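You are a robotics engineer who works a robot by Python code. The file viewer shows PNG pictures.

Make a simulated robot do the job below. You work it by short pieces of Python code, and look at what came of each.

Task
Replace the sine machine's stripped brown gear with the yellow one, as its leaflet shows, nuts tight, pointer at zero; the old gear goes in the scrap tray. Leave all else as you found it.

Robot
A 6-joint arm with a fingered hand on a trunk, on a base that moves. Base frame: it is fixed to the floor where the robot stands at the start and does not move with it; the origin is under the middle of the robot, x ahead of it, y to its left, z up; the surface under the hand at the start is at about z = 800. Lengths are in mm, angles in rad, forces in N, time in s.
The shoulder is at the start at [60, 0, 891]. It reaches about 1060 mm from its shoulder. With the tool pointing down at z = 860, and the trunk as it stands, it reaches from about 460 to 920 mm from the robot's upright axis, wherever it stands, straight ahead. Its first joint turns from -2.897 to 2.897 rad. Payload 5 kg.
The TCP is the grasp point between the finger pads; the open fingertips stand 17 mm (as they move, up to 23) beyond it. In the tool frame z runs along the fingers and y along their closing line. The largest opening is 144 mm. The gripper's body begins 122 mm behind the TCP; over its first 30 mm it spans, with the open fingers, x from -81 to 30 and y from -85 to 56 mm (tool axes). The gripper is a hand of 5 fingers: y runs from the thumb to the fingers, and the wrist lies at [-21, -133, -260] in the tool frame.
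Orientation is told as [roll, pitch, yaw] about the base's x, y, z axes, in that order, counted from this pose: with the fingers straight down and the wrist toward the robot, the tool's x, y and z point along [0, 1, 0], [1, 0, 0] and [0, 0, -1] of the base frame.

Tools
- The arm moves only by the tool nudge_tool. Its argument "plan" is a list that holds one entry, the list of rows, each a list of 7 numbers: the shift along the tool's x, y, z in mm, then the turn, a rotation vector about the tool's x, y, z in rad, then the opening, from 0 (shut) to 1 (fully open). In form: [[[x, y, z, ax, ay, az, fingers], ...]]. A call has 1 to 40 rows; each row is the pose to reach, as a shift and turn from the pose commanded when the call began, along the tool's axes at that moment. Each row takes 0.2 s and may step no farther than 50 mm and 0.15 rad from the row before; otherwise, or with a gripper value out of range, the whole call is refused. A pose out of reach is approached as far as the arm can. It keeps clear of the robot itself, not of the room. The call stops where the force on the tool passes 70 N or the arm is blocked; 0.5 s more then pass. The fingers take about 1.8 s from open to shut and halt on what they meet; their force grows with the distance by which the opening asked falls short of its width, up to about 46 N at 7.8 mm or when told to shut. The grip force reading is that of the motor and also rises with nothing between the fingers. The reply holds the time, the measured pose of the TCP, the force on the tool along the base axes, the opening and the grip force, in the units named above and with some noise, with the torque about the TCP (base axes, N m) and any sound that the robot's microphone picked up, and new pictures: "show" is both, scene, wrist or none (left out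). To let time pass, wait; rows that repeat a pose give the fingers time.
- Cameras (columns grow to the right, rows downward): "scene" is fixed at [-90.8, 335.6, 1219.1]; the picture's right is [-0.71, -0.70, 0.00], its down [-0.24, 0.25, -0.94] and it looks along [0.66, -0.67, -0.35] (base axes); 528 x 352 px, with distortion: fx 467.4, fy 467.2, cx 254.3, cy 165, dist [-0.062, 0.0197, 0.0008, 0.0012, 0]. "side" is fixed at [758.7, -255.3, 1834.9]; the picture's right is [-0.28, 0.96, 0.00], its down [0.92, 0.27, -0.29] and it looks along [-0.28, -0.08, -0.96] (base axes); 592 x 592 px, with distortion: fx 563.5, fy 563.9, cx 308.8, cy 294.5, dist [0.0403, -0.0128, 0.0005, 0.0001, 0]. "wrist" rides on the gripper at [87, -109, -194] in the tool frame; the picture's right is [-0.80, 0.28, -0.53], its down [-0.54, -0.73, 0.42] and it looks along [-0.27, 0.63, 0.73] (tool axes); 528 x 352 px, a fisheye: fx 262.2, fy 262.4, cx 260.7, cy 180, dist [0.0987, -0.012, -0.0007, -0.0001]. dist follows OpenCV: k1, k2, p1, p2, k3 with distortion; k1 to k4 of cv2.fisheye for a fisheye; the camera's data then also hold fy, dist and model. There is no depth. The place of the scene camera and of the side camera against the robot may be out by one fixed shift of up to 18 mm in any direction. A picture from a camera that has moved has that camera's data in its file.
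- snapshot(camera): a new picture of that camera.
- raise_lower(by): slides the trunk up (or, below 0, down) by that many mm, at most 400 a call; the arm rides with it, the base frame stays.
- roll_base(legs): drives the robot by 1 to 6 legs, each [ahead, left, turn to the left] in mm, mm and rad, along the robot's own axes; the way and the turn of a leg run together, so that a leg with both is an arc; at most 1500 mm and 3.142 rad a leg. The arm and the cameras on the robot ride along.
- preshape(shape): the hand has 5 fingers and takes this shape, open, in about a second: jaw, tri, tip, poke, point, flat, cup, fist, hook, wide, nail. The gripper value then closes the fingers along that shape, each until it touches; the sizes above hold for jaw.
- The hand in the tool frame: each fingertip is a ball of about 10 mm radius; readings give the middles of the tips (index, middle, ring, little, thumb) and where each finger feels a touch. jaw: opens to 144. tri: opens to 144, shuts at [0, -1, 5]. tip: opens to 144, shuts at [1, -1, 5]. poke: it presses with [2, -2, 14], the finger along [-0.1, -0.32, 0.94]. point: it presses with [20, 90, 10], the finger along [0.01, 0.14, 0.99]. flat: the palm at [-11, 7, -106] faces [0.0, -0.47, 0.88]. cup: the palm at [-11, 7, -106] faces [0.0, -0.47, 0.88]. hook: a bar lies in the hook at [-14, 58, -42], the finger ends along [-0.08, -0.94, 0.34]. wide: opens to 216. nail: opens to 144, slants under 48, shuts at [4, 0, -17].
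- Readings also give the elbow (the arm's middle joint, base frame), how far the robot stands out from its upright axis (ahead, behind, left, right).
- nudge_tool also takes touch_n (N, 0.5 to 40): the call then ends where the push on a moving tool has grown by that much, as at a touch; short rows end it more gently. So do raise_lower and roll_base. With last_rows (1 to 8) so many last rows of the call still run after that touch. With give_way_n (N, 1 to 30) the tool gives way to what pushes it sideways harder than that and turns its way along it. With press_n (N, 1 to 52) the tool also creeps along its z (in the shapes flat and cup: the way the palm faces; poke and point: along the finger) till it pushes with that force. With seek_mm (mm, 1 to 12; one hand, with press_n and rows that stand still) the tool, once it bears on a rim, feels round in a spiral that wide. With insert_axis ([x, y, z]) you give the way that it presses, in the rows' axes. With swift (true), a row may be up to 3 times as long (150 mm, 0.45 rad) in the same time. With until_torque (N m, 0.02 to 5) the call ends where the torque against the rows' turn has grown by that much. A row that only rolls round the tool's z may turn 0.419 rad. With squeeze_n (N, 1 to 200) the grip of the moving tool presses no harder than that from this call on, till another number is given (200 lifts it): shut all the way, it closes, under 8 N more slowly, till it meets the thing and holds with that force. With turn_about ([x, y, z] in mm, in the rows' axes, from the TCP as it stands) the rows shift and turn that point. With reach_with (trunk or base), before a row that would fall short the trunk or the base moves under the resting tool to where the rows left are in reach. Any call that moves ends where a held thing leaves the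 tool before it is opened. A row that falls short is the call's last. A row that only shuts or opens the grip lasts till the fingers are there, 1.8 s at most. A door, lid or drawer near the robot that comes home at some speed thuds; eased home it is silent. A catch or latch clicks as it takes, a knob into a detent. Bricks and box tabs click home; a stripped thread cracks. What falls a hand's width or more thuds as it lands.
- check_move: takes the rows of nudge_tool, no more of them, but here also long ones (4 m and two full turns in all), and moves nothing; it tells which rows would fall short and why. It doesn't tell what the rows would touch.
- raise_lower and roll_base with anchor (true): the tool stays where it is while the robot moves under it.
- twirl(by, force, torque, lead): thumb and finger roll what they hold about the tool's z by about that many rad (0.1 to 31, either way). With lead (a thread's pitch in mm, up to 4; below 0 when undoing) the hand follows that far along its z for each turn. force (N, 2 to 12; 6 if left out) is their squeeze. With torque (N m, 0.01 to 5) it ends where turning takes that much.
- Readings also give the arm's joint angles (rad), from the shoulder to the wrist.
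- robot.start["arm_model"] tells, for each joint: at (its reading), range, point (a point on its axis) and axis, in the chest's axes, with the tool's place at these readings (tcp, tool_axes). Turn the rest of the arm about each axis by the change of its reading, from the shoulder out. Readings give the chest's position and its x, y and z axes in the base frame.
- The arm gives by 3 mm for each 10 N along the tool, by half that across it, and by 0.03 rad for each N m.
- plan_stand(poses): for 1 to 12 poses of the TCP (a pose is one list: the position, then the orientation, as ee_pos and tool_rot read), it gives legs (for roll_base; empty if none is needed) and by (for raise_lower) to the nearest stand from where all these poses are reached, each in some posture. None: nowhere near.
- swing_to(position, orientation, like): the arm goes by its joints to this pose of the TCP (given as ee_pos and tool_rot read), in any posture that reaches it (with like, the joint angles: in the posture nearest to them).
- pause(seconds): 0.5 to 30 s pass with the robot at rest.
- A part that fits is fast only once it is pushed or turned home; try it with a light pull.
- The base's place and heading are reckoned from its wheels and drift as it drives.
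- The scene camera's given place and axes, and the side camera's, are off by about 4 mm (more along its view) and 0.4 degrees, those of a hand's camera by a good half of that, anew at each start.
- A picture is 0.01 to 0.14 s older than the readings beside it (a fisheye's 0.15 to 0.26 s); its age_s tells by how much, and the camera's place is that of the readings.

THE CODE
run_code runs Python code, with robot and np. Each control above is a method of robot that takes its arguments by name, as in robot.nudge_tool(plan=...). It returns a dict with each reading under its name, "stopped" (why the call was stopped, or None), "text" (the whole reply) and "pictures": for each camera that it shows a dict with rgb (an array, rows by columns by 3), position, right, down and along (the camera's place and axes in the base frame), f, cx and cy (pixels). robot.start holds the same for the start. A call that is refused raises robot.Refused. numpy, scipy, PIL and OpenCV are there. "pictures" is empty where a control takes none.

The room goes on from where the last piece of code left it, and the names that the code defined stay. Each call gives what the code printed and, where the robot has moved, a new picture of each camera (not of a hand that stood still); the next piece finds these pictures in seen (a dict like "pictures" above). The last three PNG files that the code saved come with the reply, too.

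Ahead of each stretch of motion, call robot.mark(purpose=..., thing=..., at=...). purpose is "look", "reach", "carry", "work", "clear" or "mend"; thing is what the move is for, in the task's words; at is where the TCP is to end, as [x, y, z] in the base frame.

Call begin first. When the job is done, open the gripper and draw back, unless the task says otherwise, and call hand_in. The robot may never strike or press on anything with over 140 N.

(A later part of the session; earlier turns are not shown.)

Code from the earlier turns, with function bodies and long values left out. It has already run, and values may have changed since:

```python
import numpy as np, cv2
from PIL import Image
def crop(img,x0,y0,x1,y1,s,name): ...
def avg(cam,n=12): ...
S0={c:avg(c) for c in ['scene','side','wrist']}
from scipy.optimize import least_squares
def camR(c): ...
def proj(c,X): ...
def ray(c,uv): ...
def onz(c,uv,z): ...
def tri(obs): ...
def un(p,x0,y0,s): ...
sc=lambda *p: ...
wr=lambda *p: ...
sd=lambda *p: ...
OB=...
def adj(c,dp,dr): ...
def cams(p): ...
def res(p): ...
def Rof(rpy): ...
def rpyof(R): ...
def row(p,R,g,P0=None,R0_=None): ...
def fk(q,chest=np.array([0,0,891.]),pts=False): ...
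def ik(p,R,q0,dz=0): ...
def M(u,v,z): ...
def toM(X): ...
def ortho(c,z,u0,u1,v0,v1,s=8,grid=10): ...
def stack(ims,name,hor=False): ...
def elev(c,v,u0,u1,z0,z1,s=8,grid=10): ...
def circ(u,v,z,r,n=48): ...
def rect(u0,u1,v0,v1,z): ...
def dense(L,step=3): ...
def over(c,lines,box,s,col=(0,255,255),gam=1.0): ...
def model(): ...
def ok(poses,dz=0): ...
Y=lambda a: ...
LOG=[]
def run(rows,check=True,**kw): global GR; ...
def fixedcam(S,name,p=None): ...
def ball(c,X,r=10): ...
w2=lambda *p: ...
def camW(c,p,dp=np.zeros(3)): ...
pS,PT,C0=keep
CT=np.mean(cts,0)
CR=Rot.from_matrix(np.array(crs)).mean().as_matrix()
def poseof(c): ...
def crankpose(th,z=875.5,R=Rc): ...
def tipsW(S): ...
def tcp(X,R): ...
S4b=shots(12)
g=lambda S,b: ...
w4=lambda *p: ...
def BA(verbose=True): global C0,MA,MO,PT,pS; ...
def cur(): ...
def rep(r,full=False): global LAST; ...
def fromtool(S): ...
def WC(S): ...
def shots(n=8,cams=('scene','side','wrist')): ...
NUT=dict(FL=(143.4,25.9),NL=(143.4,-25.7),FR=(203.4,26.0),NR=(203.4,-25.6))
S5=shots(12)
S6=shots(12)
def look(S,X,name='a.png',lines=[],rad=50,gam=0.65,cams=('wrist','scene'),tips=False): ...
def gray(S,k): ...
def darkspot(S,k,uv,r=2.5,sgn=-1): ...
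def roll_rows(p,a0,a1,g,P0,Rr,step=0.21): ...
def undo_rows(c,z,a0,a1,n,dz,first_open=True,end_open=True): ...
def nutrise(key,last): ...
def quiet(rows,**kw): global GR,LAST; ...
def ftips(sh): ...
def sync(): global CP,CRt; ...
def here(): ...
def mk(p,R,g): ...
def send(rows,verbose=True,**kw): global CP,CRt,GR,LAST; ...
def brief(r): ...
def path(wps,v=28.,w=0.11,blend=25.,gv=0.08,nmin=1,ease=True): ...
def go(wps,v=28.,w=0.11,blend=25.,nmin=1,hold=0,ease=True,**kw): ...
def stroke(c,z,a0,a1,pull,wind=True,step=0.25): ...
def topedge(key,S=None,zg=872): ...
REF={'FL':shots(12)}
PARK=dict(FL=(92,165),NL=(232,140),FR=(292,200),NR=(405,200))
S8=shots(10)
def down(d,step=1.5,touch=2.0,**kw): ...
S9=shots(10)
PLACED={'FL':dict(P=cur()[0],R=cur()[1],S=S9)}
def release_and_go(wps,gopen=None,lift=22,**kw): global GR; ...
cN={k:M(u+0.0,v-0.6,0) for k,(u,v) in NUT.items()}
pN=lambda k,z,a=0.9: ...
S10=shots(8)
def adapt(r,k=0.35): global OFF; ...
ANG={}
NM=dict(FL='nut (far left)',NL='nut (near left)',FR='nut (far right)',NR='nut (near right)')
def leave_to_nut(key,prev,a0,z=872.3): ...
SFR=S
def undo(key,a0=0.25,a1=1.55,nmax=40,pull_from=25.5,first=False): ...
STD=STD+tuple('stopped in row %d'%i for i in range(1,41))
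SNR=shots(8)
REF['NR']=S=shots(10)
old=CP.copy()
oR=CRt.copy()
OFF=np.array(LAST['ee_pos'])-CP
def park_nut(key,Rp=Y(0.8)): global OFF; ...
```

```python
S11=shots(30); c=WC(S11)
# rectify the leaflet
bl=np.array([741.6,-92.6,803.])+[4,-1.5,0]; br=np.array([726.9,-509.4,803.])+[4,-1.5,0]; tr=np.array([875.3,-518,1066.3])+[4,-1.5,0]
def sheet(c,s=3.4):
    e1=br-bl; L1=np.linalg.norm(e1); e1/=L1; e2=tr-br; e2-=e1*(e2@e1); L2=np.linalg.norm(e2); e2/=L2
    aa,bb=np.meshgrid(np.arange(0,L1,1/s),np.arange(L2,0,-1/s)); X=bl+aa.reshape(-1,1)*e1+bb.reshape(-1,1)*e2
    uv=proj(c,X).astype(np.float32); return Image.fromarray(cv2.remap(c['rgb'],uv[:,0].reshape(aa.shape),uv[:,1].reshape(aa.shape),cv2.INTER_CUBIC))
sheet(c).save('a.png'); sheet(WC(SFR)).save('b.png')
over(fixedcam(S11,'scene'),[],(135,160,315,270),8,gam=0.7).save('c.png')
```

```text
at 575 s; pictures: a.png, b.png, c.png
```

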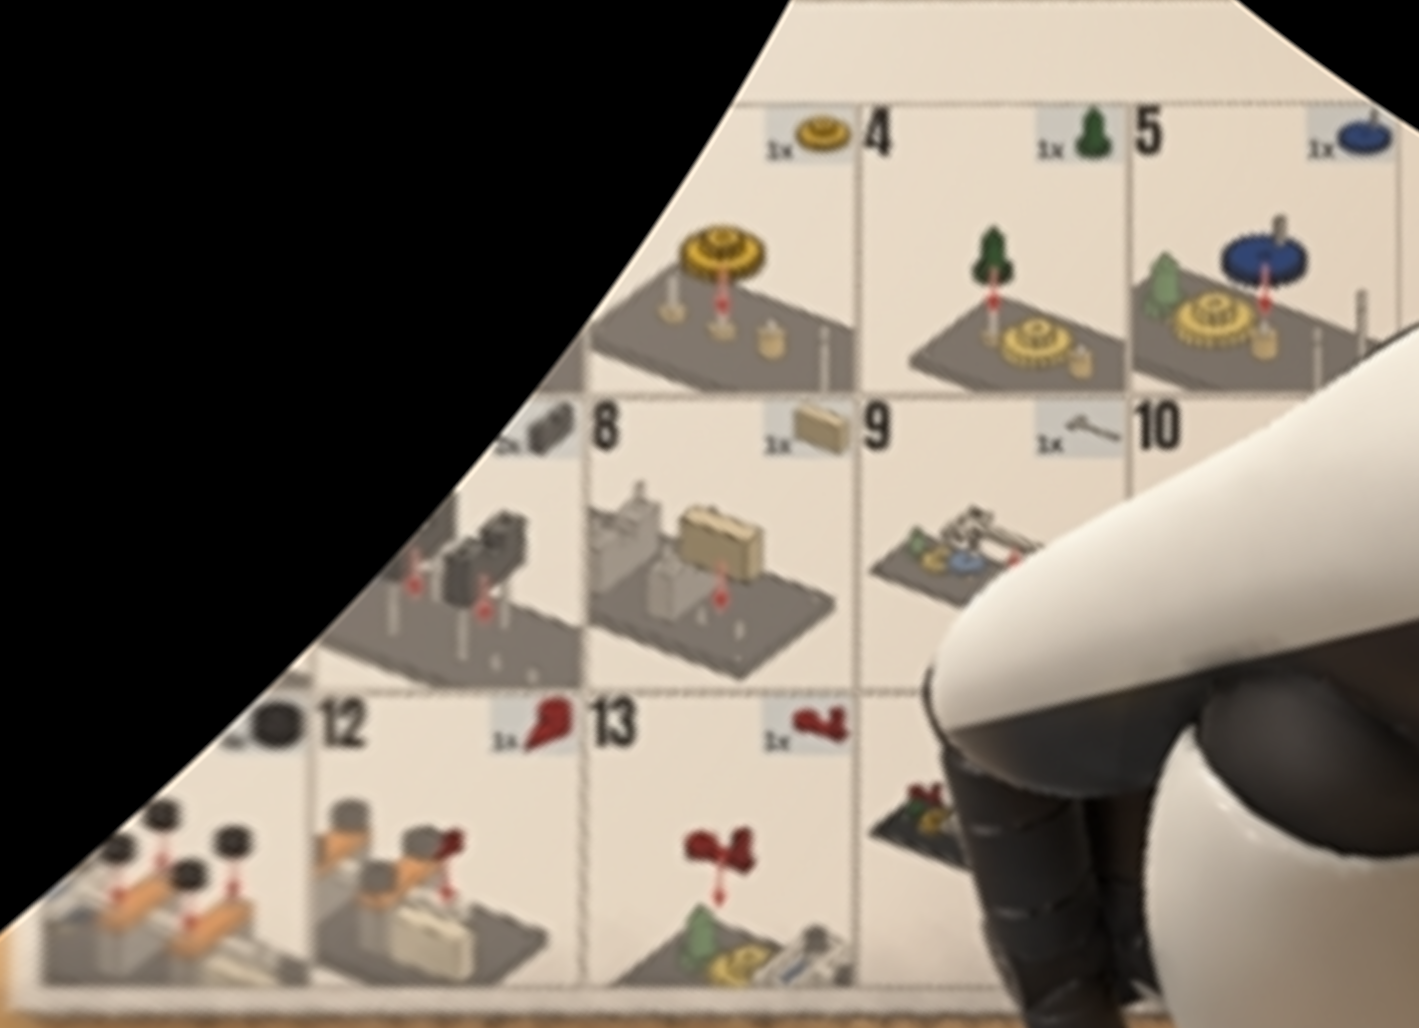

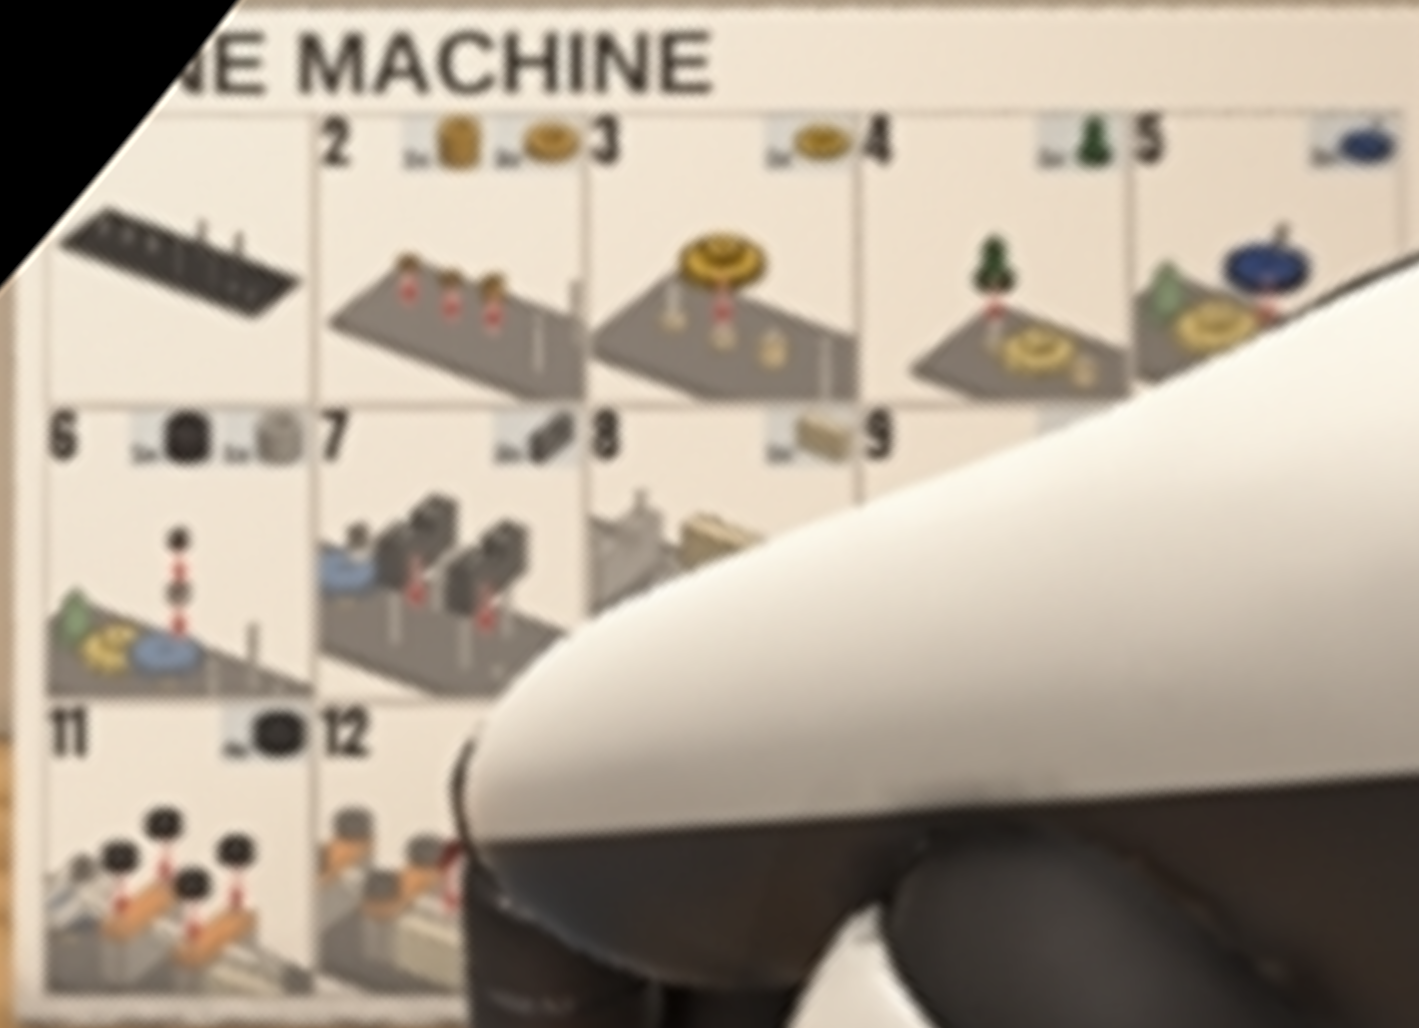

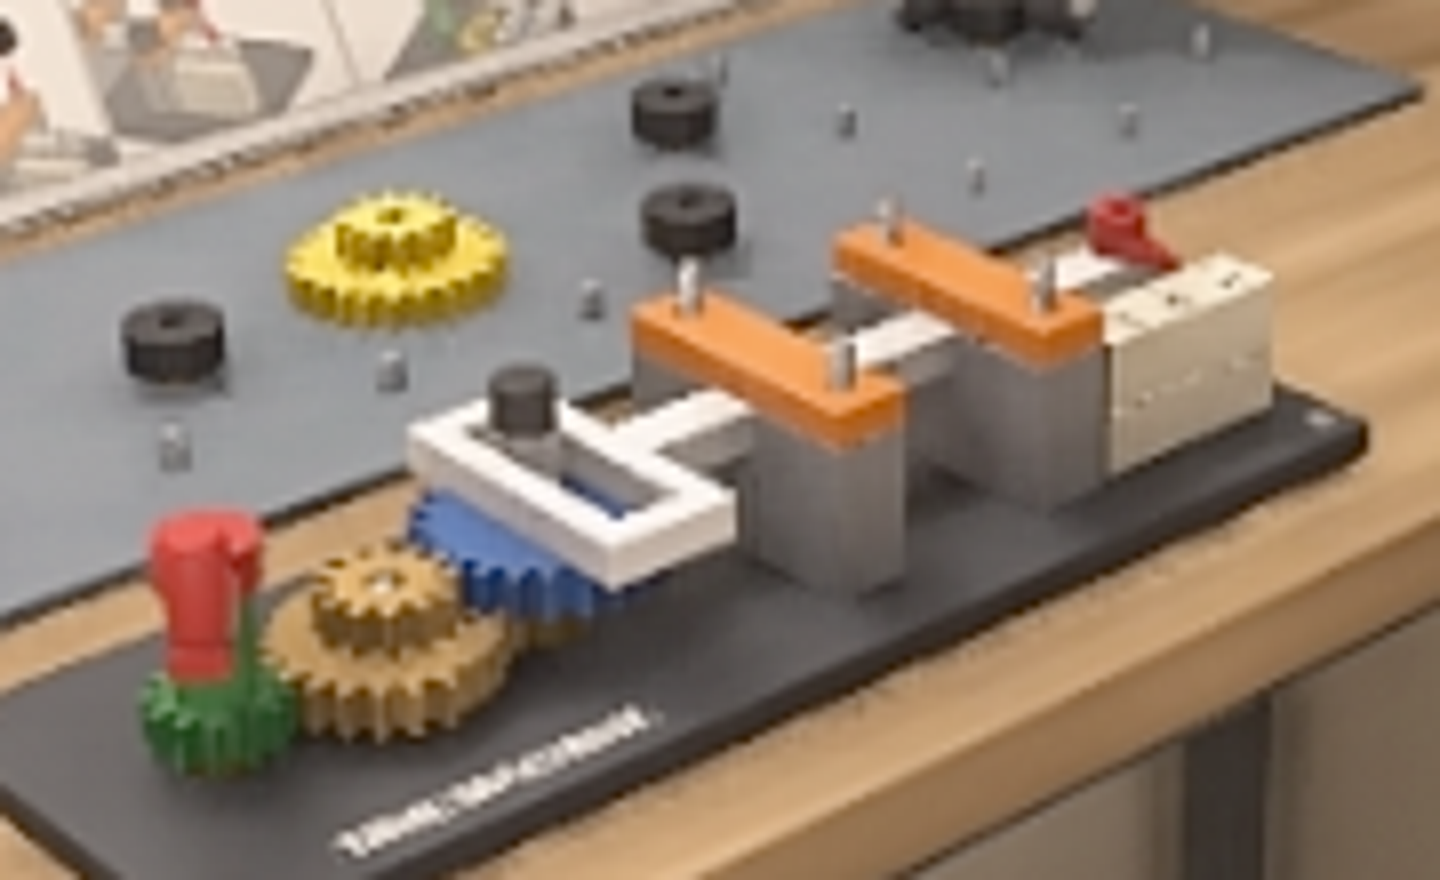

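```python
WV=dict(w0=S0,w4=S4b,w5=S5,w6=S6,w7=REF['FL'],w8=S8,w9=S9,w10=S10,w11=REF['NL'],w12=SFR,w13=REF['FR'],w14=SNR,w15=REF['NR'],w16=S11,w17=PLACED['NL']['S'],w18=PLACED['FR']['S'])
def spot(S,k,uv,r,sgn):
    g=gray(S,k)*sgn; uv=np.array(uv,float); u0=uv.copy()
    x0,y0=int(round(uv[0])),int(round(uv[1]))
    if not(10<x0<g.shape[1]-10 and 10<y0<g.shape[0]-10): return None
    gs=cv2.GaussianBlur(g,(0,0),r*0.45)-cv2.GaussianBlur(g,(0,0),r*1.1); p=gs[y0-3:y0+4,x0-3:x0+4]; j,i=np.unravel_index(p.argmax(),p.shape)
    if i in(0,6) or j in(0,6): return None
    y,x=y0-3+j,x0-3+i; dx=(gs[y,x-1]-gs[y,x+1])/(2*(gs[y,x-1]-2*gs[y,x]+gs[y,x+1])); dy=(gs[y-1,x]-gs[y+1,x])/(2*(gs[y-1,x]-2*gs[y,x]+gs[y+1,x]))
    return np.array([x+dx,y+dy]),gs[y,x]
FE=dict(scrFL=(2.5,1),scrNL=(2.5,1),scrFR=(2.5,1),scrNR=(2.5,1),axle2=(2.5,1),axle3=(2.5,1),yellow=(2.5,-1))
tiles=[]
AUTO={}
for nm,S in WV.items():
    c=WC(S); o=''
    for k,(r,sg) in FE.items():
        uv=proj(c,PT[k])[0]; d=np.linalg.norm(PT[k]-c['position']); q=spot(S,'wrist',uv,max(1.5,r*262/d),sg)
        if q and q[1]>9: AUTO[nm,k]=q[0]; o+=' %s%s'%(k,(q[0]-uv).round(1).tolist())
    print(nm,o)
```

```text
w0  scrFL[0.1, -0.1] scrNL[0.1, 0.1] scrFR[-0.0, 0.1] axle2[-0.1, -0.0] axle3[-0.1, -0.1] yellow[0.0, -0.3]
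w4  scrFL[-0.3, 0.3] scrNL[0.5, 0.7] axle2[-0.0, 0.3] axle3[0.1, 0.3]
w5  scrFL[0.5, 0.5] scrNL[0.1, 0.2] axle2[0.3, 0.6] axle3[0.3, 0.8]
w6  scrFL[-1.1, -0.7] scrNL[-0.9, -1.1] axle2[-1.0, -0.4] axle3[-0.9, -0.9] yellow[-0.4, -0.4]
w7  scrFL[-1.3, -0.7] scrNL[-1.6, -1.2] scrNR[0.7, 1.5] axle2[-1.2, -0.3] axle3[-0.9, -1.0] yellow[0.2, -1.3]
w8  scrFL[-0.1, 1.5] axle2[-0.1, 1.1] axle3[1.2, 1.7] yellow[-1.1, 0.4]
w9  scrFL[0.9, 1.6] axle2[-0.0, 1.3] yellow[0.6, 0.3]
w10  axle2[-2.7, -0.6] axle3[-1.4, -0.5]
w11  scrNL[-1.8, -1.9]
w12 
w13  scrFR[1.7, 1.1] axle3[-1.8, -1.3]
w14  scrFL[1.8, 1.8] scrNL[1.7, 1.7] scrNR[1.5, 1.5] axle2[1.1, 2.0] yellow[0.6, 1.1]
w15  scrNL[-1.8, -1.9] scrFR[-0.6, -1.0] scrNR[-0.0, 1.0] axle2[-1.8, -0.2] yellow[-1.2, -1.7]
w16  yellow[1.6, 1.3]
w17  scrFL[-0.9, 1.3] scrNL[-0.6, 1.3] scrFR[1.4, 1.4] axle2[-0.1, 2.3] axle3[0.7, 2.5] yellow[0.1, 1.7]
w18  axle2[1.2, 0.9] yellow[1.5, 0.2]
at 575 s; pictures: none, as the robot has not moved
```

```python
for (nm,k),uv in AUTO.items():
    if nm!='w0' and not (nm=='w4' and 'w4' in OB[k]): OB[k][nm]=uv
for k in OB: OB[k].pop('w2',None)
OB['axle3'].pop('w8',None); OB['axle3'].pop('w13',None); OB['axle3'].pop('w17',None)
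def BA2(mode,use,znut=868.7,sp=1.0,sr=0.002):
    V={'wrist' if nm=='w0' else nm:(fromtool(WV[nm]) if mode=='ee' else WV[nm]['wrist']) for nm in use}
    names=list(OB); wv=list(V); n0=21+6*len(wv)
    def cams(p):
        C=dict(scene=fixedcam(S0,'scene',p),side=fixedcam(S0,'side',p))
        for i,k in enumerate(wv):
            q=p[21+6*i:27+6*i]; c=V[k]; R=CR.T@camR(c); tc=np.array(c['position'])-R.T@CT
            c2=adj(c,q[:3]+np.cross(q[3:],np.array(c['position'])-tc),q[3:]); C[k]=camW(c2,p)
        return C
    IDX_={c:[i for i,k in enumerate(names) if c in OB[k]] for c in ['scene','side']+wv}
    UV={c:np.array([OB[names[i]][c] for i in I]) for c,I in IDX_.items()}
    def res(p):
        C=cams(p); X=p[n0:].reshape(-1,3); r=[]
        for c in C:
            if IDX_[c]: r+=list(((proj(C[c],X[IDX_[c]])-UV[c])/0.25).ravel())
        r+=list(p[0:3]/9)+list(p[3:6]/3)+list(p[6:9]/0.005)+list(p[9:12]/3)+list(p[12:15]/0.005)+list(p[15:18]/2.3)+list(p[18:21]/0.003)+list(p[21:n0]/np.tile([sp]*3+[sr]*3,len(wv)))
        for g in (['scrFL','scrNL','scrFR','scrNR'],['nutFL','nutNL','nutFR','nutNR'],['peg3','peg4','peg5']):
            z=np.array([X[names.index(k),2] for k in g]); r+=list((z-z.mean())/0.1)
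        r+=[(X[names.index('nutFL'),2]-znut)/0.5]
        return np.array(r)
    s=least_squares(res,np.r_[pS,np.zeros(n0-21),np.array([PT[k] for k in names]).ravel()],x_scale='jac',loss='soft_l1',f_scale=2,max_nfev=25)
    D=s.x[21:n0].reshape(-1,6); X=s.x[n0:].reshape(-1,3)
    print(mode,'cost %.1f'%s.cost,'wrist',s.x[15:18],s.x[18:21]*1e3,'rms',np.sqrt((D[:,:3]**2).mean(0)),'nutFL',X[names.index('nutFL')],'hub',X[names.index('crankhub')])
    for k,d in zip(wv,D): print('   ',k,d[:3].round(1),(d[3:]*1e3).round(1))
    return s.x[:21].copy(),dict(zip(names,X))
use=['w0','w4','w5','w6','w8','w9','w10','w14','w17','w18','w7','w15']
Aee=BA2('ee',use); Afk=BA2('fk',use)
```

```text
ee cost 68.7 wrist [-0.31 -0.55  2.35] [-2.02  1.94 -0.98] rms [0.57 0.62 0.54] nutFL [ 488.44 -168.75  868.79] hub [468.54 -24.24 858.81]
    wrist [ 0.  -1.1  0.4] [-1.3 -0.2  1.1]
    w4 [-0.2 -0.2 -0.4] [-0.   1.   0.4]
    w5 [-0.3  0.5 -0.6] [-1.1  0.1  1.2]
    w6 [ 0.4  0.2 -1. ] [-0.3 -0.4 -0.4]
    w8 [0.7 0.2 0.7] [ 0.1 -0.2  2.4]
    w9 [ 0.1  0.6 -0.6] [1.2 0.2 1.1]
    w10 [ 1.3 -1.  -0. ] [ 0.1 -0.2 -1.2]
    w14 [-0.1  0.9  0.6] [0.4 0.1 3.6]
    w17 [-0.1  0.6  0.7] [-0.8 -0.9 -1.2]
    w18 [-1.  -0.7 -0.1] [0.4 0.6 0.4]
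    w7 [-0.3 -0.1 -0.4] [ 0.9  0.9 -6. ]
    w15 [-0.3 -0.1  0.4] [-0.9 -1.2 -6.8]
fk cost 73.1 wrist [-0.3  -0.01  3.71] [-0.02  1.1  -1.87] rms [0.94 0.7  0.61] nutFL [ 488.41 -168.54  868.83] hub [468.07 -23.98 858.96]
    wrist [ 0.3 -0.3  0.1] [-1.  -0.6  1.8]
    w4 [ 0.5  0.8 -0.1] [-0.2  1.3  1.4]
    w5 [-0.1  0.1  0. ] [-0.3  0.2  0.9]
    w6 [ 0.1 -0.6 -1.6] [-0.4 -0.2 -0.3]
    w8 [ 0.5 -0.8 -0.2] [-0.3 -0.5  3.4]
    w9 [0.1 0.  0.3] [0.8 0.4 0.8]
    w10 [ 2.7 -0.1  0.7] [ 0.5 -0.4 -1.2]
    w14 [-0.8  1.3  0.6] [ 1.3 -0.1  2.2]
    w17 [-0.3 -1.1 -0.3] [-0.3  0.2 -2.3]
    w18 [-0.7 -0.3 -0.6] [-0.7 -0.7  1.2]
    w7 [-0.1  0.9  0.6] [ 0.6 -0.  -4.8]
    w15 [-1.3  0.2 -0.1] [-0.6 -0.6 -6.6]
at 575 s; pictures: none, as the robot has not moved
```

```python
pS,PT=Aee
L_=np.array([PT[k][:2] for k in('scrFL','scrNL')]).mean(0); R_=np.array([PT[k][:2] for k in('scrFR','scrNR')]).mean(0)
MA=np.arctan2(-(L_[0]-R_[0]),L_[1]-R_[1]); MO=np.r_[PT['crankhub'][:2],0]; print(MA,MO)
for k in PT: print(k,toM(PT[k]))
def gear(u,v,z,N,ro,ri,ph=0):
    t=[];r=[]
    for i in range(N+1):
        a=ph+2*np.pi*i/N; p=2*np.pi/N
        t+=[a-0.3*p,a-0.11*p,a+0.11*p,a+0.3*p]; r+=[ri,ro,ro,ri]
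    t=np.array(t);r=np.array(r); return M(u+r*np.cos(t),v+r*np.sin(t),np.full(len(t),float(z)))
def yoke(uc,vc,zt,a=0):
    def T(L):
        L=np.array(L,float); c_,s_=np.cos(a),np.sin(a); return M(uc+c_*L[:,0]-s_*L[:,1],vc+s_*L[:,0]+c_*L[:,1],zt+L[:,2])
    o=[(-17,-36),(17,-36),(17,-7.2),(172.5,-7.2),(172.5,7.2),(17,7.2),(17,36),(-17,36),(-17,-36)]
    return [T([(x,y,0) for x,y in o]),T([(x,y,-10) for x,y in o]),T([(-8,-27.5,0),(8,-27.5,0),(8,27.5,0),(-8,27.5,0),(-8,-27.5,0)])]
STUD=dict(FL=(143.1,25.8),NL=(143.1,-25.7),FR=(202.9,25.9),NR=(202.9,-25.6))
def model():
    L=[]
    for u in (143.1,202.9): L+=[rect(u-10,u+10,-35.5,35.7,z) for z in (809.3,845.8,855.3)]
    for u,v in STUD.values(): L+=[circ(u,v,855.3,2.7),circ(u,v,865.5,1.5)]
    L+=yoke(88.7,0,845.3)
    L+=[circ(0,0,859,11.5),circ(0,0,848.5,11.5),circ(40.5,0,814.5,28.5),circ(40.5,0,823.5,28.5),circ(40.5,0,834.5,15.3),circ(81.5,0,825,28.5),circ(81.5,0,834.3,28.5)]
    u,v,z=toM(PT['yellow']); L+=[circ(u,v,z,15.3),circ(u,v,z-11,28.5),circ(u,v,z-20,28.5)]
    return L
c=fixedcam(S11,'scene')
over(c,model(),(145,178,245,262),14,gam=0.7).save('a.png')
over(c,model(),(205,175,300,235),14,gam=0.7).save('b.png')
c=WC(S9); over(c,model(),(0,100,130,352),5,gam=0.7).save('c.png')
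```

```text
-0.04473239380538962 [468.54 -24.24   0.  ]
scrFL [-28.94  45.93 809.31]
scrNL [-29.35 -46.11 809.38]
scrFR [276.95  45.8  809.34]
scrNR [276.57 -45.98 809.32]
nutFL [143.48  26.35 868.79]
nutNL [143.35 -25.92 868.78]
nutFR [203.55  25.95 868.76]
nutNR [203.4  -25.82 868.77]
crankhub [  0.     0.   858.81]
knob [ 32.75   0.55 876.67]
axle2 [ 40.53  -0.05 833.34]
axle3 [ 81.88  -0.17 834.95]
cap [ 81.79  17.6  858.53]
yellow [163.14 173.02 825.69]
ptr [246.1   -0.12 855.84]
peg3 [ 66.24 124.81 812.97]
peg4 [127.52 124.45 812.96]
peg5 [189.43 124.8  812.98]
at 575 s; pictures: a.png, b.png, c.png
```

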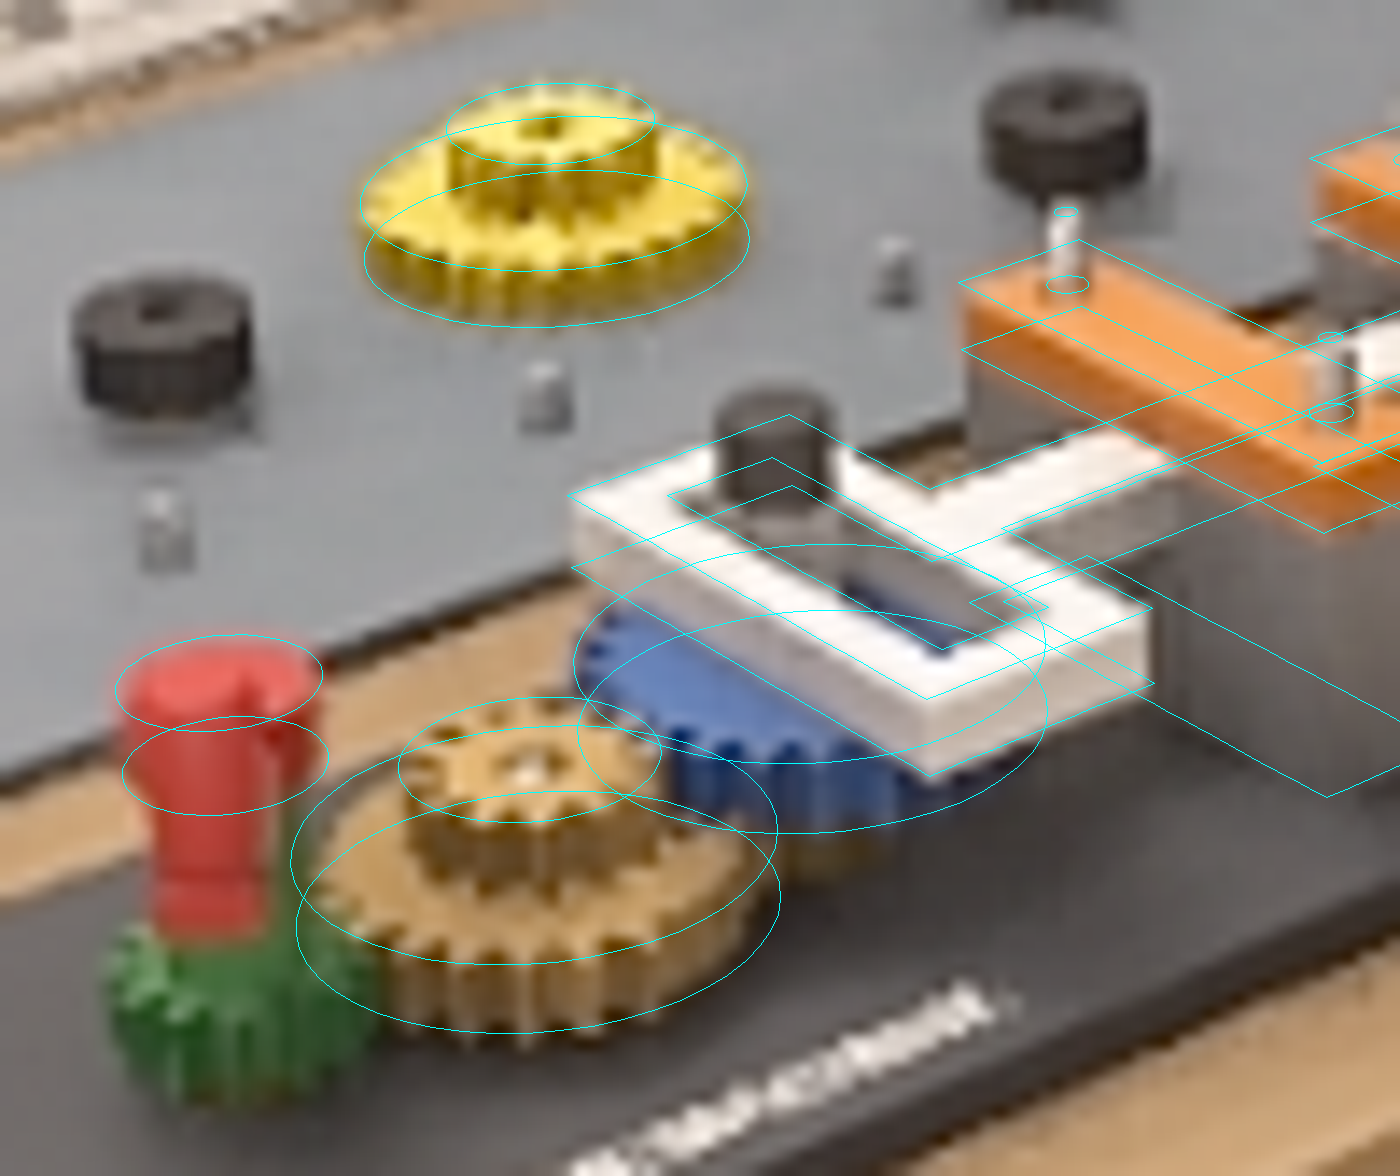

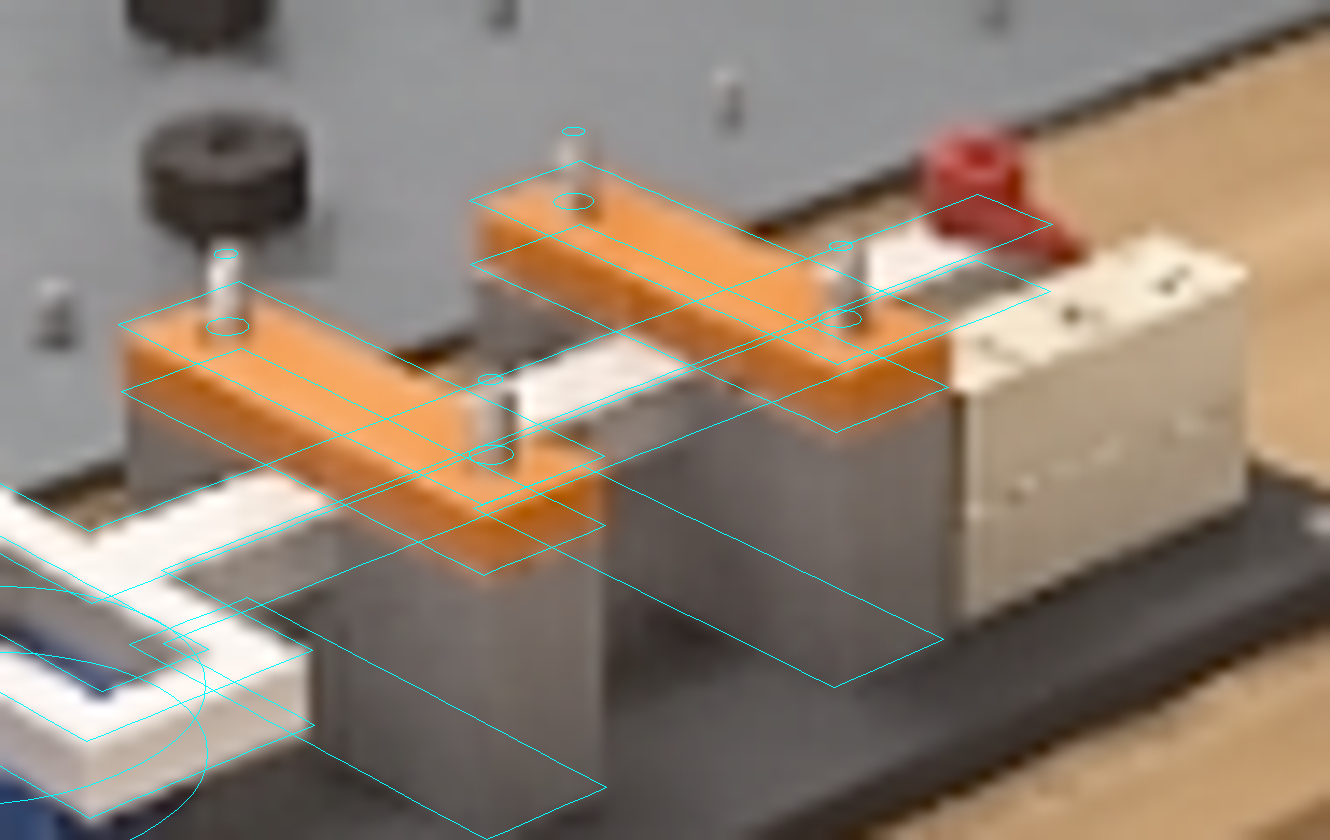

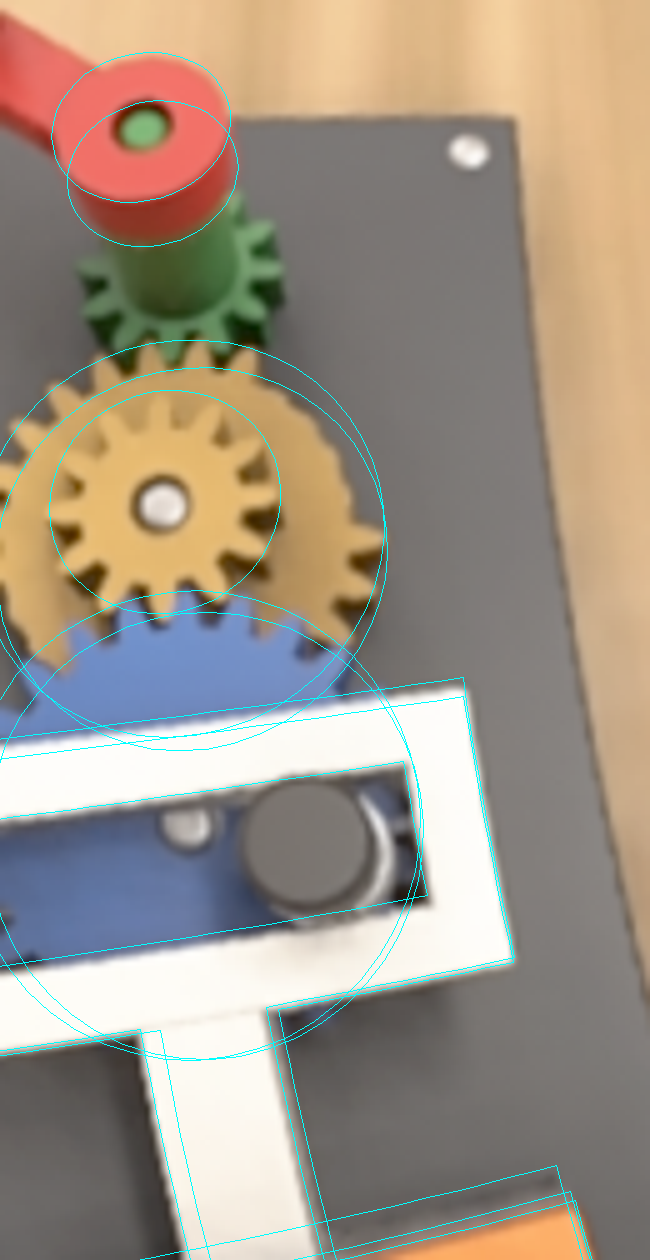

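```python
def nutpos(S,guess,z=817.6):
    c=fixedcam(S,'side'); g=gray(S,'side'); uv=proj(c,M(*guess,z-6.5))[0]
    for it in range(4):
        x0,y0=int(round(uv[0])),int(round(uv[1])); yy,xx=np.mgrid[y0-12:y0+13,x0-12:x0+13]; p=g[y0-12:y0+13,x0-12:x0+13]; d=np.hypot(xx-uv[0],yy-uv[1])
        bg=np.median(p[(d>9)&(d<11)]); fg=np.median(p[(d>3)&(d<5.5)]); w=np.clip(((bg-p)/(bg-fg)-0.15)/0.7,0,1); w[d<5]=1; w[d>9.5]=0
        uv=np.array([(w*xx).sum(),(w*yy).sum()])/w.sum()
    return toM(onz(c,uv,z-6.5))[:2]
NP={k:nutpos(S11,PARK[k]) for k in ('FL','NL','FR')}; print(NP,{k:toM(PLACED[k]['P']) for k in PLACED})
Rs=Y(MA); GS=0.58
P0,Rr=here(); robot.mark(purpose='clear',thing=NM['NR'],at=(P0+[0,0,30]).tolist()); send([mk(P0,Rr,0.23)])
robot.mark(purpose='reach',thing='right strap',at=M(203,0,856.3).tolist())
r=go([(P0+[0,0,30],Rr,0.23,14),(M(365,165,900),Y(0.45),0.3),(M(203,0.5,910),Rs,GS),(M(203,0.5,880),Rs,GS,12)],blend=18,hold=1); adapt(r,0.6)
print(r['fingertips'])
S12=shots(12)
def strap(u,v,zt,a=0):
    c_,s_=np.cos(a),np.sin(a); o=np.array([(-10,-35.7),(10,-35.7),(10,35.7),(-10,35.7),(-10,-35.7)]); U=u+c_*o[:,0]-s_*o[:,1]; V=v+s_*o[:,0]+c_*o[:,1]
    return [M(U,V,np.full(5,float(zt))),M(U,V,np.full(5,zt-9.5))]+[circ(u-s_*d,v+c_*d,zt,3.2) for d in(-25.75,25.75)]
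look(S12,M(203,0,865),lines=strap(203,0,855),rad=85,tips=True)
```

```text
{'FL': array([ 93.05, 166.07]), 'NL': array([235.42, 138.67]), 'FR': array([282.05, 202.46])} {'FL': array([ 91.52, 166.22, 824.5 ]), 'NL': array([232.77, 141.51, 822.7 ]), 'FR': array([277.6 , 204.38, 824.8 ]), 'NR': array([403.11, 204.6 , 823.7 ])}
t577.2 M[403.6, 203.7, 825.0] rpy[-0.001, -0.002, 0.6] off[0.5, -0.8, 0.4] F[0.6, 0.2, 0.5] T[-0.03, -0.01, 0.0] w30.2 g0.0  {'mean force': [0.02, -0.13, 1.01]} 
t581.9 M[203.0, -0.2, 879.8] rpy[0.002, 0.001, -0.048] off[-0.4, -0.1, -0.7] F[-0.3, 0.2, -0.3] T[0.03, 0.03, -0.01] w83.3 g0.1   
[[-0.2, 50.7, 6.2], [-11.7, -4.6, -66.8], [-35.1, -9.6, -78.8], [-50.9, -10.3, -87.9], [0.8, -53.7, 5.0]]
at 582 s; pictures: scene, wrist, side, a.png
```

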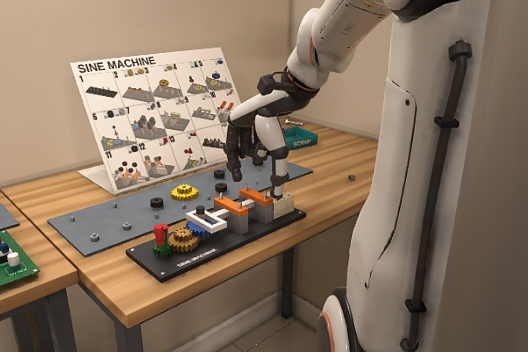

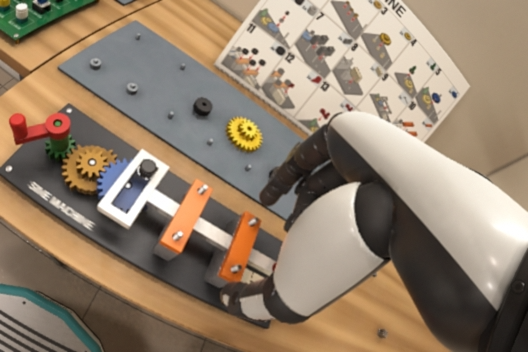

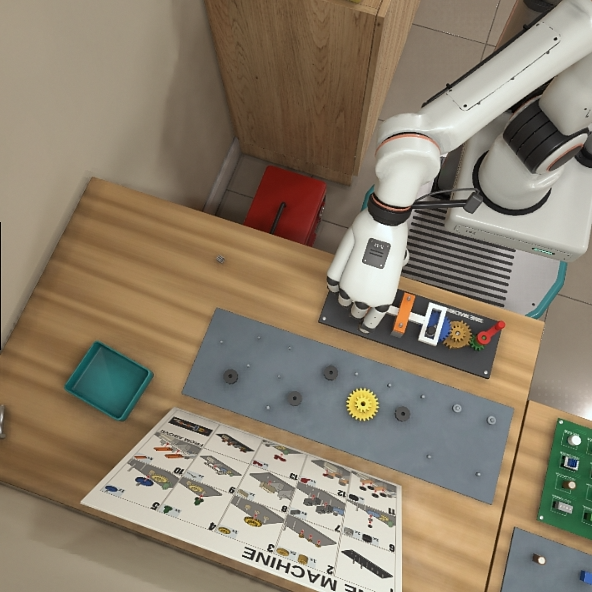

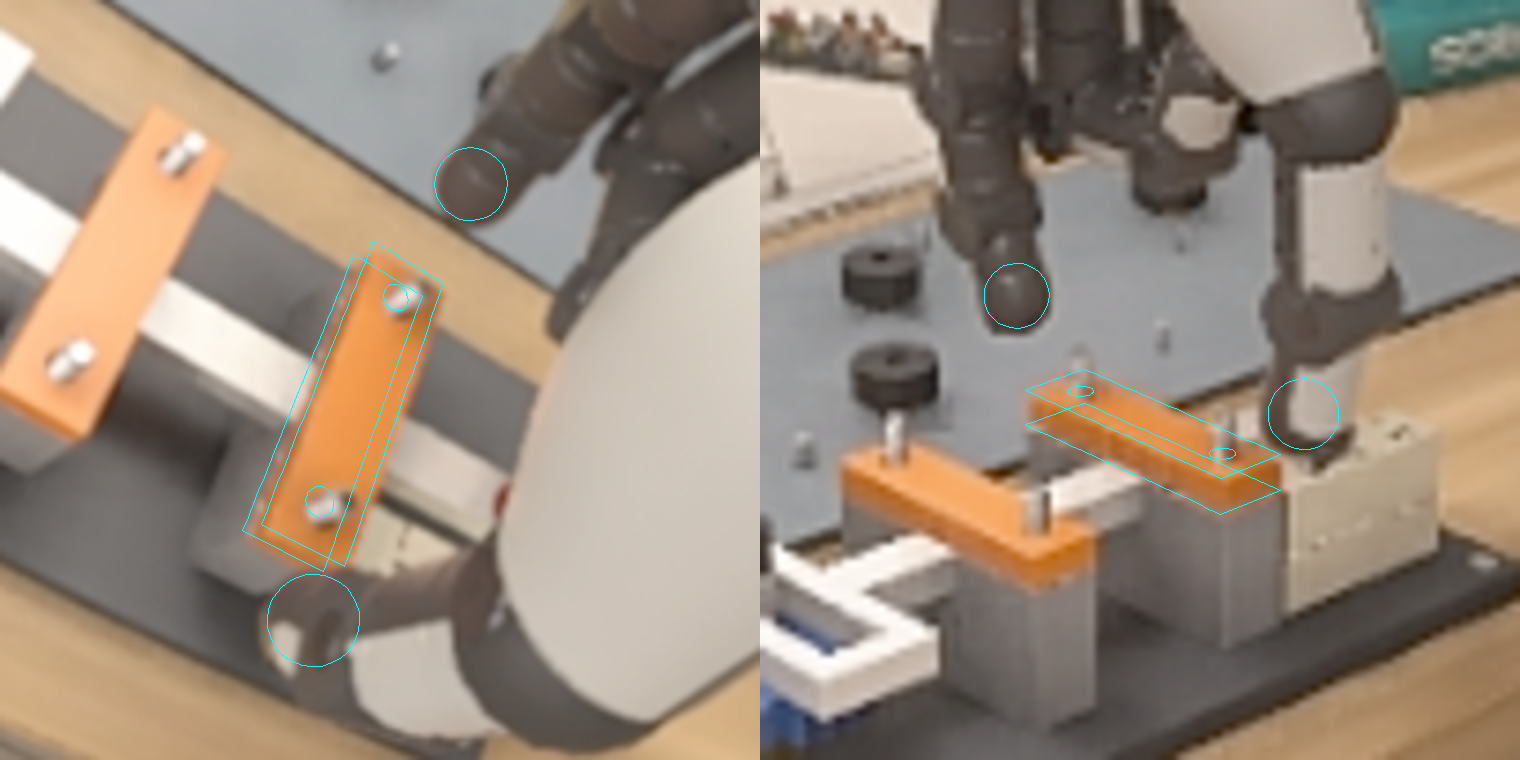

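```python
go([(M(203.3,0.5,856.3),Rs,GS)],v=7,touch_n=4)
P0,Rr=here(); r=send([mk(P0,Rr,0)]*2,squeeze_n=10); print(r['fingertips'])
REF['sR']=S=shots(12); look(S,M(203,0,855),lines=strap(203,0,855),rad=70,tips=True)
```

```text
t583.5 M[203.7, 2.1, 856.5] rpy[0.002, 0.001, -0.048] off[1.5, -0.6, -0.4] F[0.1, 0.1, -0.5] T[-0.02, 0.04, 0.01] w83.7 g0.0   
t585.2 M[203.7, 2.0, 856.6] rpy[0.002, 0.001, -0.048] off[1.4, -0.6, -0.3] F[-0.3, 0.2, -0.3] T[-0.01, -0.01, -0.01] w64.9 g10.1 [[-0.5, 33.9, 5.1], [-0.7, -37.9, 3.8]] {'mean force': [-0.12, -0.17, -0.24]} 
[[-0.3, 41.7, 4.7], [-12.4, -6.4, -77.2], [-34.3, -9.7, -86.8], [-51.3, -10.6, -96.0], [-0.2, -46.0, 4.5]]
at 585 s; pictures: scene, wrist, side, a.png
```

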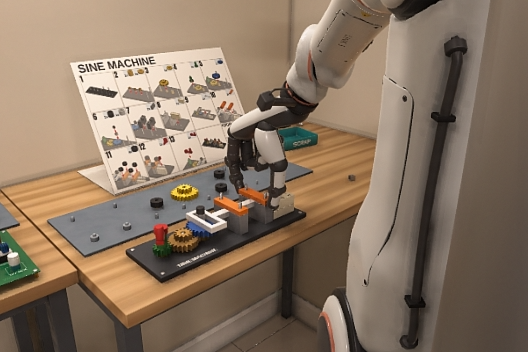

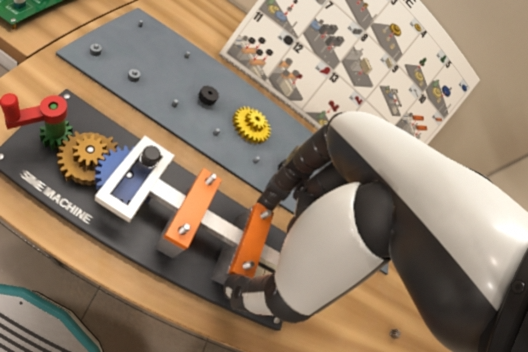

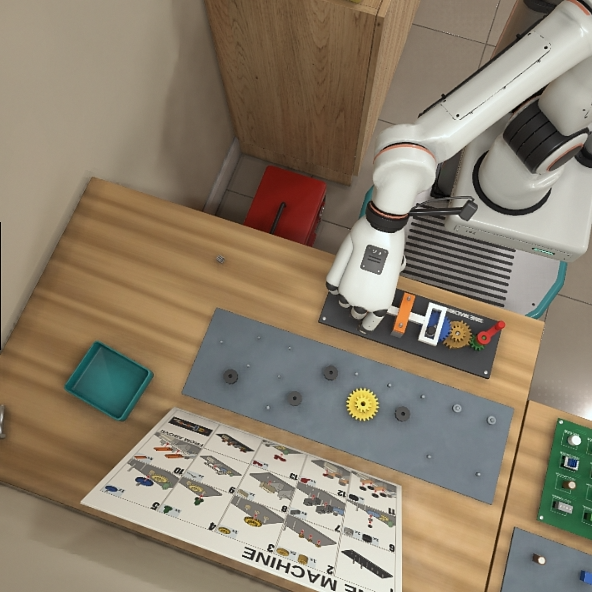

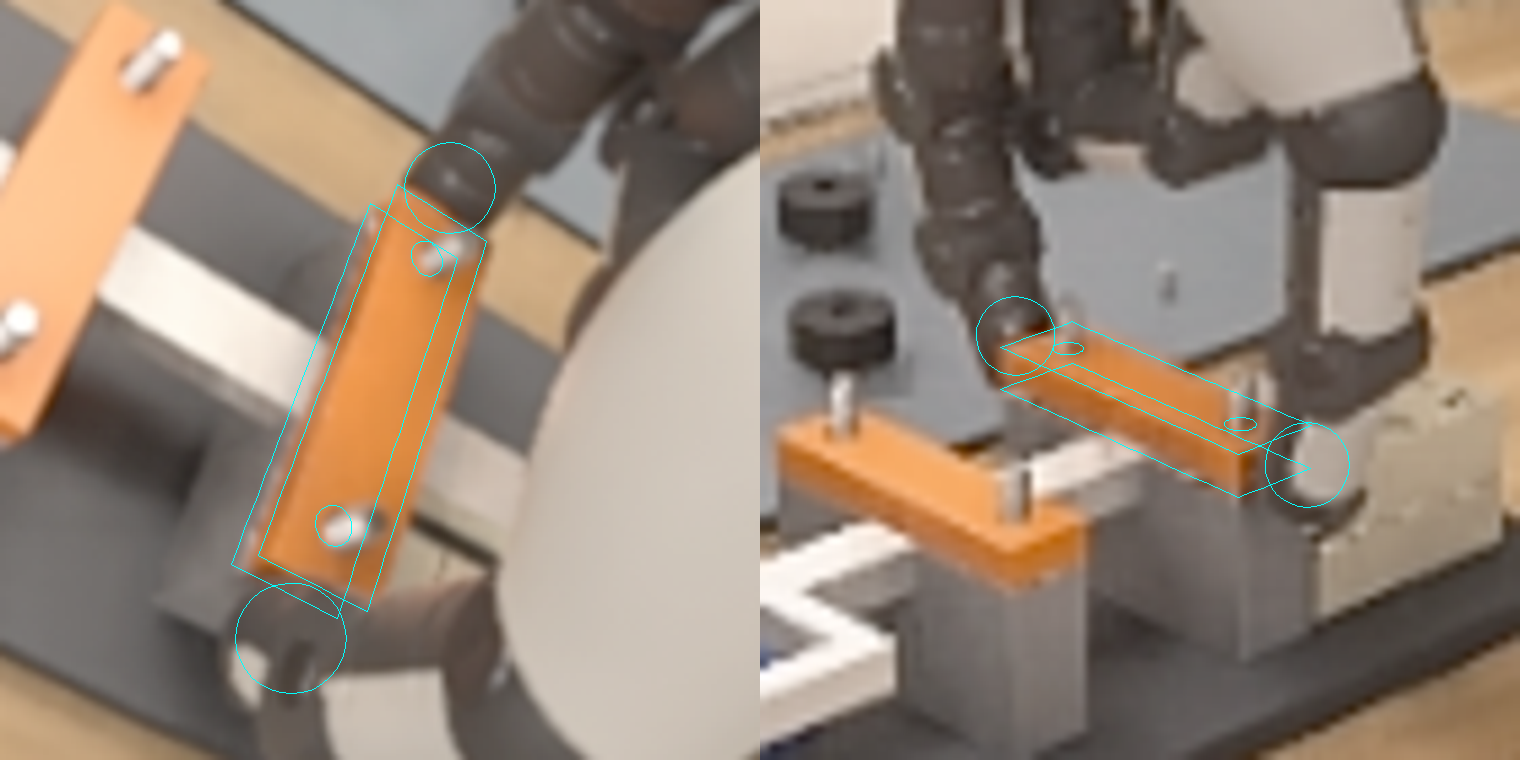

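```python
P0,Rr=here(); u,v=NP['NL']
robot.mark(purpose='carry',thing='right strap',at=M(u,v+2,829).tolist())
r=go([(P0+[0,0,4],Rr,0,4),(P0+[0,0,34],Rr,0,8),(M(u-6,v-30,892),Rs,0),(M(u-0.8,v+2,865),Rs,0),(M(u-0.8,v+2,838),Rs,0,14)],blend=12,hold=1); adapt(r,0.6)
S=S13=shots(10); P,_=cur(); m=toM(P)
look(S,M(u,v,825),lines=strap(m[0],m[1]-2,m[2]-1.6)+[circ(u,v,817.8,13)],rad=70)
```

```text
t589.5 M[234.9, 141.3, 839.3] rpy[0.002, 0.001, -0.048] off[0.6, -0.5, 0.7] F[-0.2, 0.0, -1.7] T[0.0, -0.02, 0.0] w63.9 g10.0 [[0.1, 35.4, 6.1], [-0.2, -36.6, 3.7]]
at 590 s; pictures: scene, wrist, side, a.png
```

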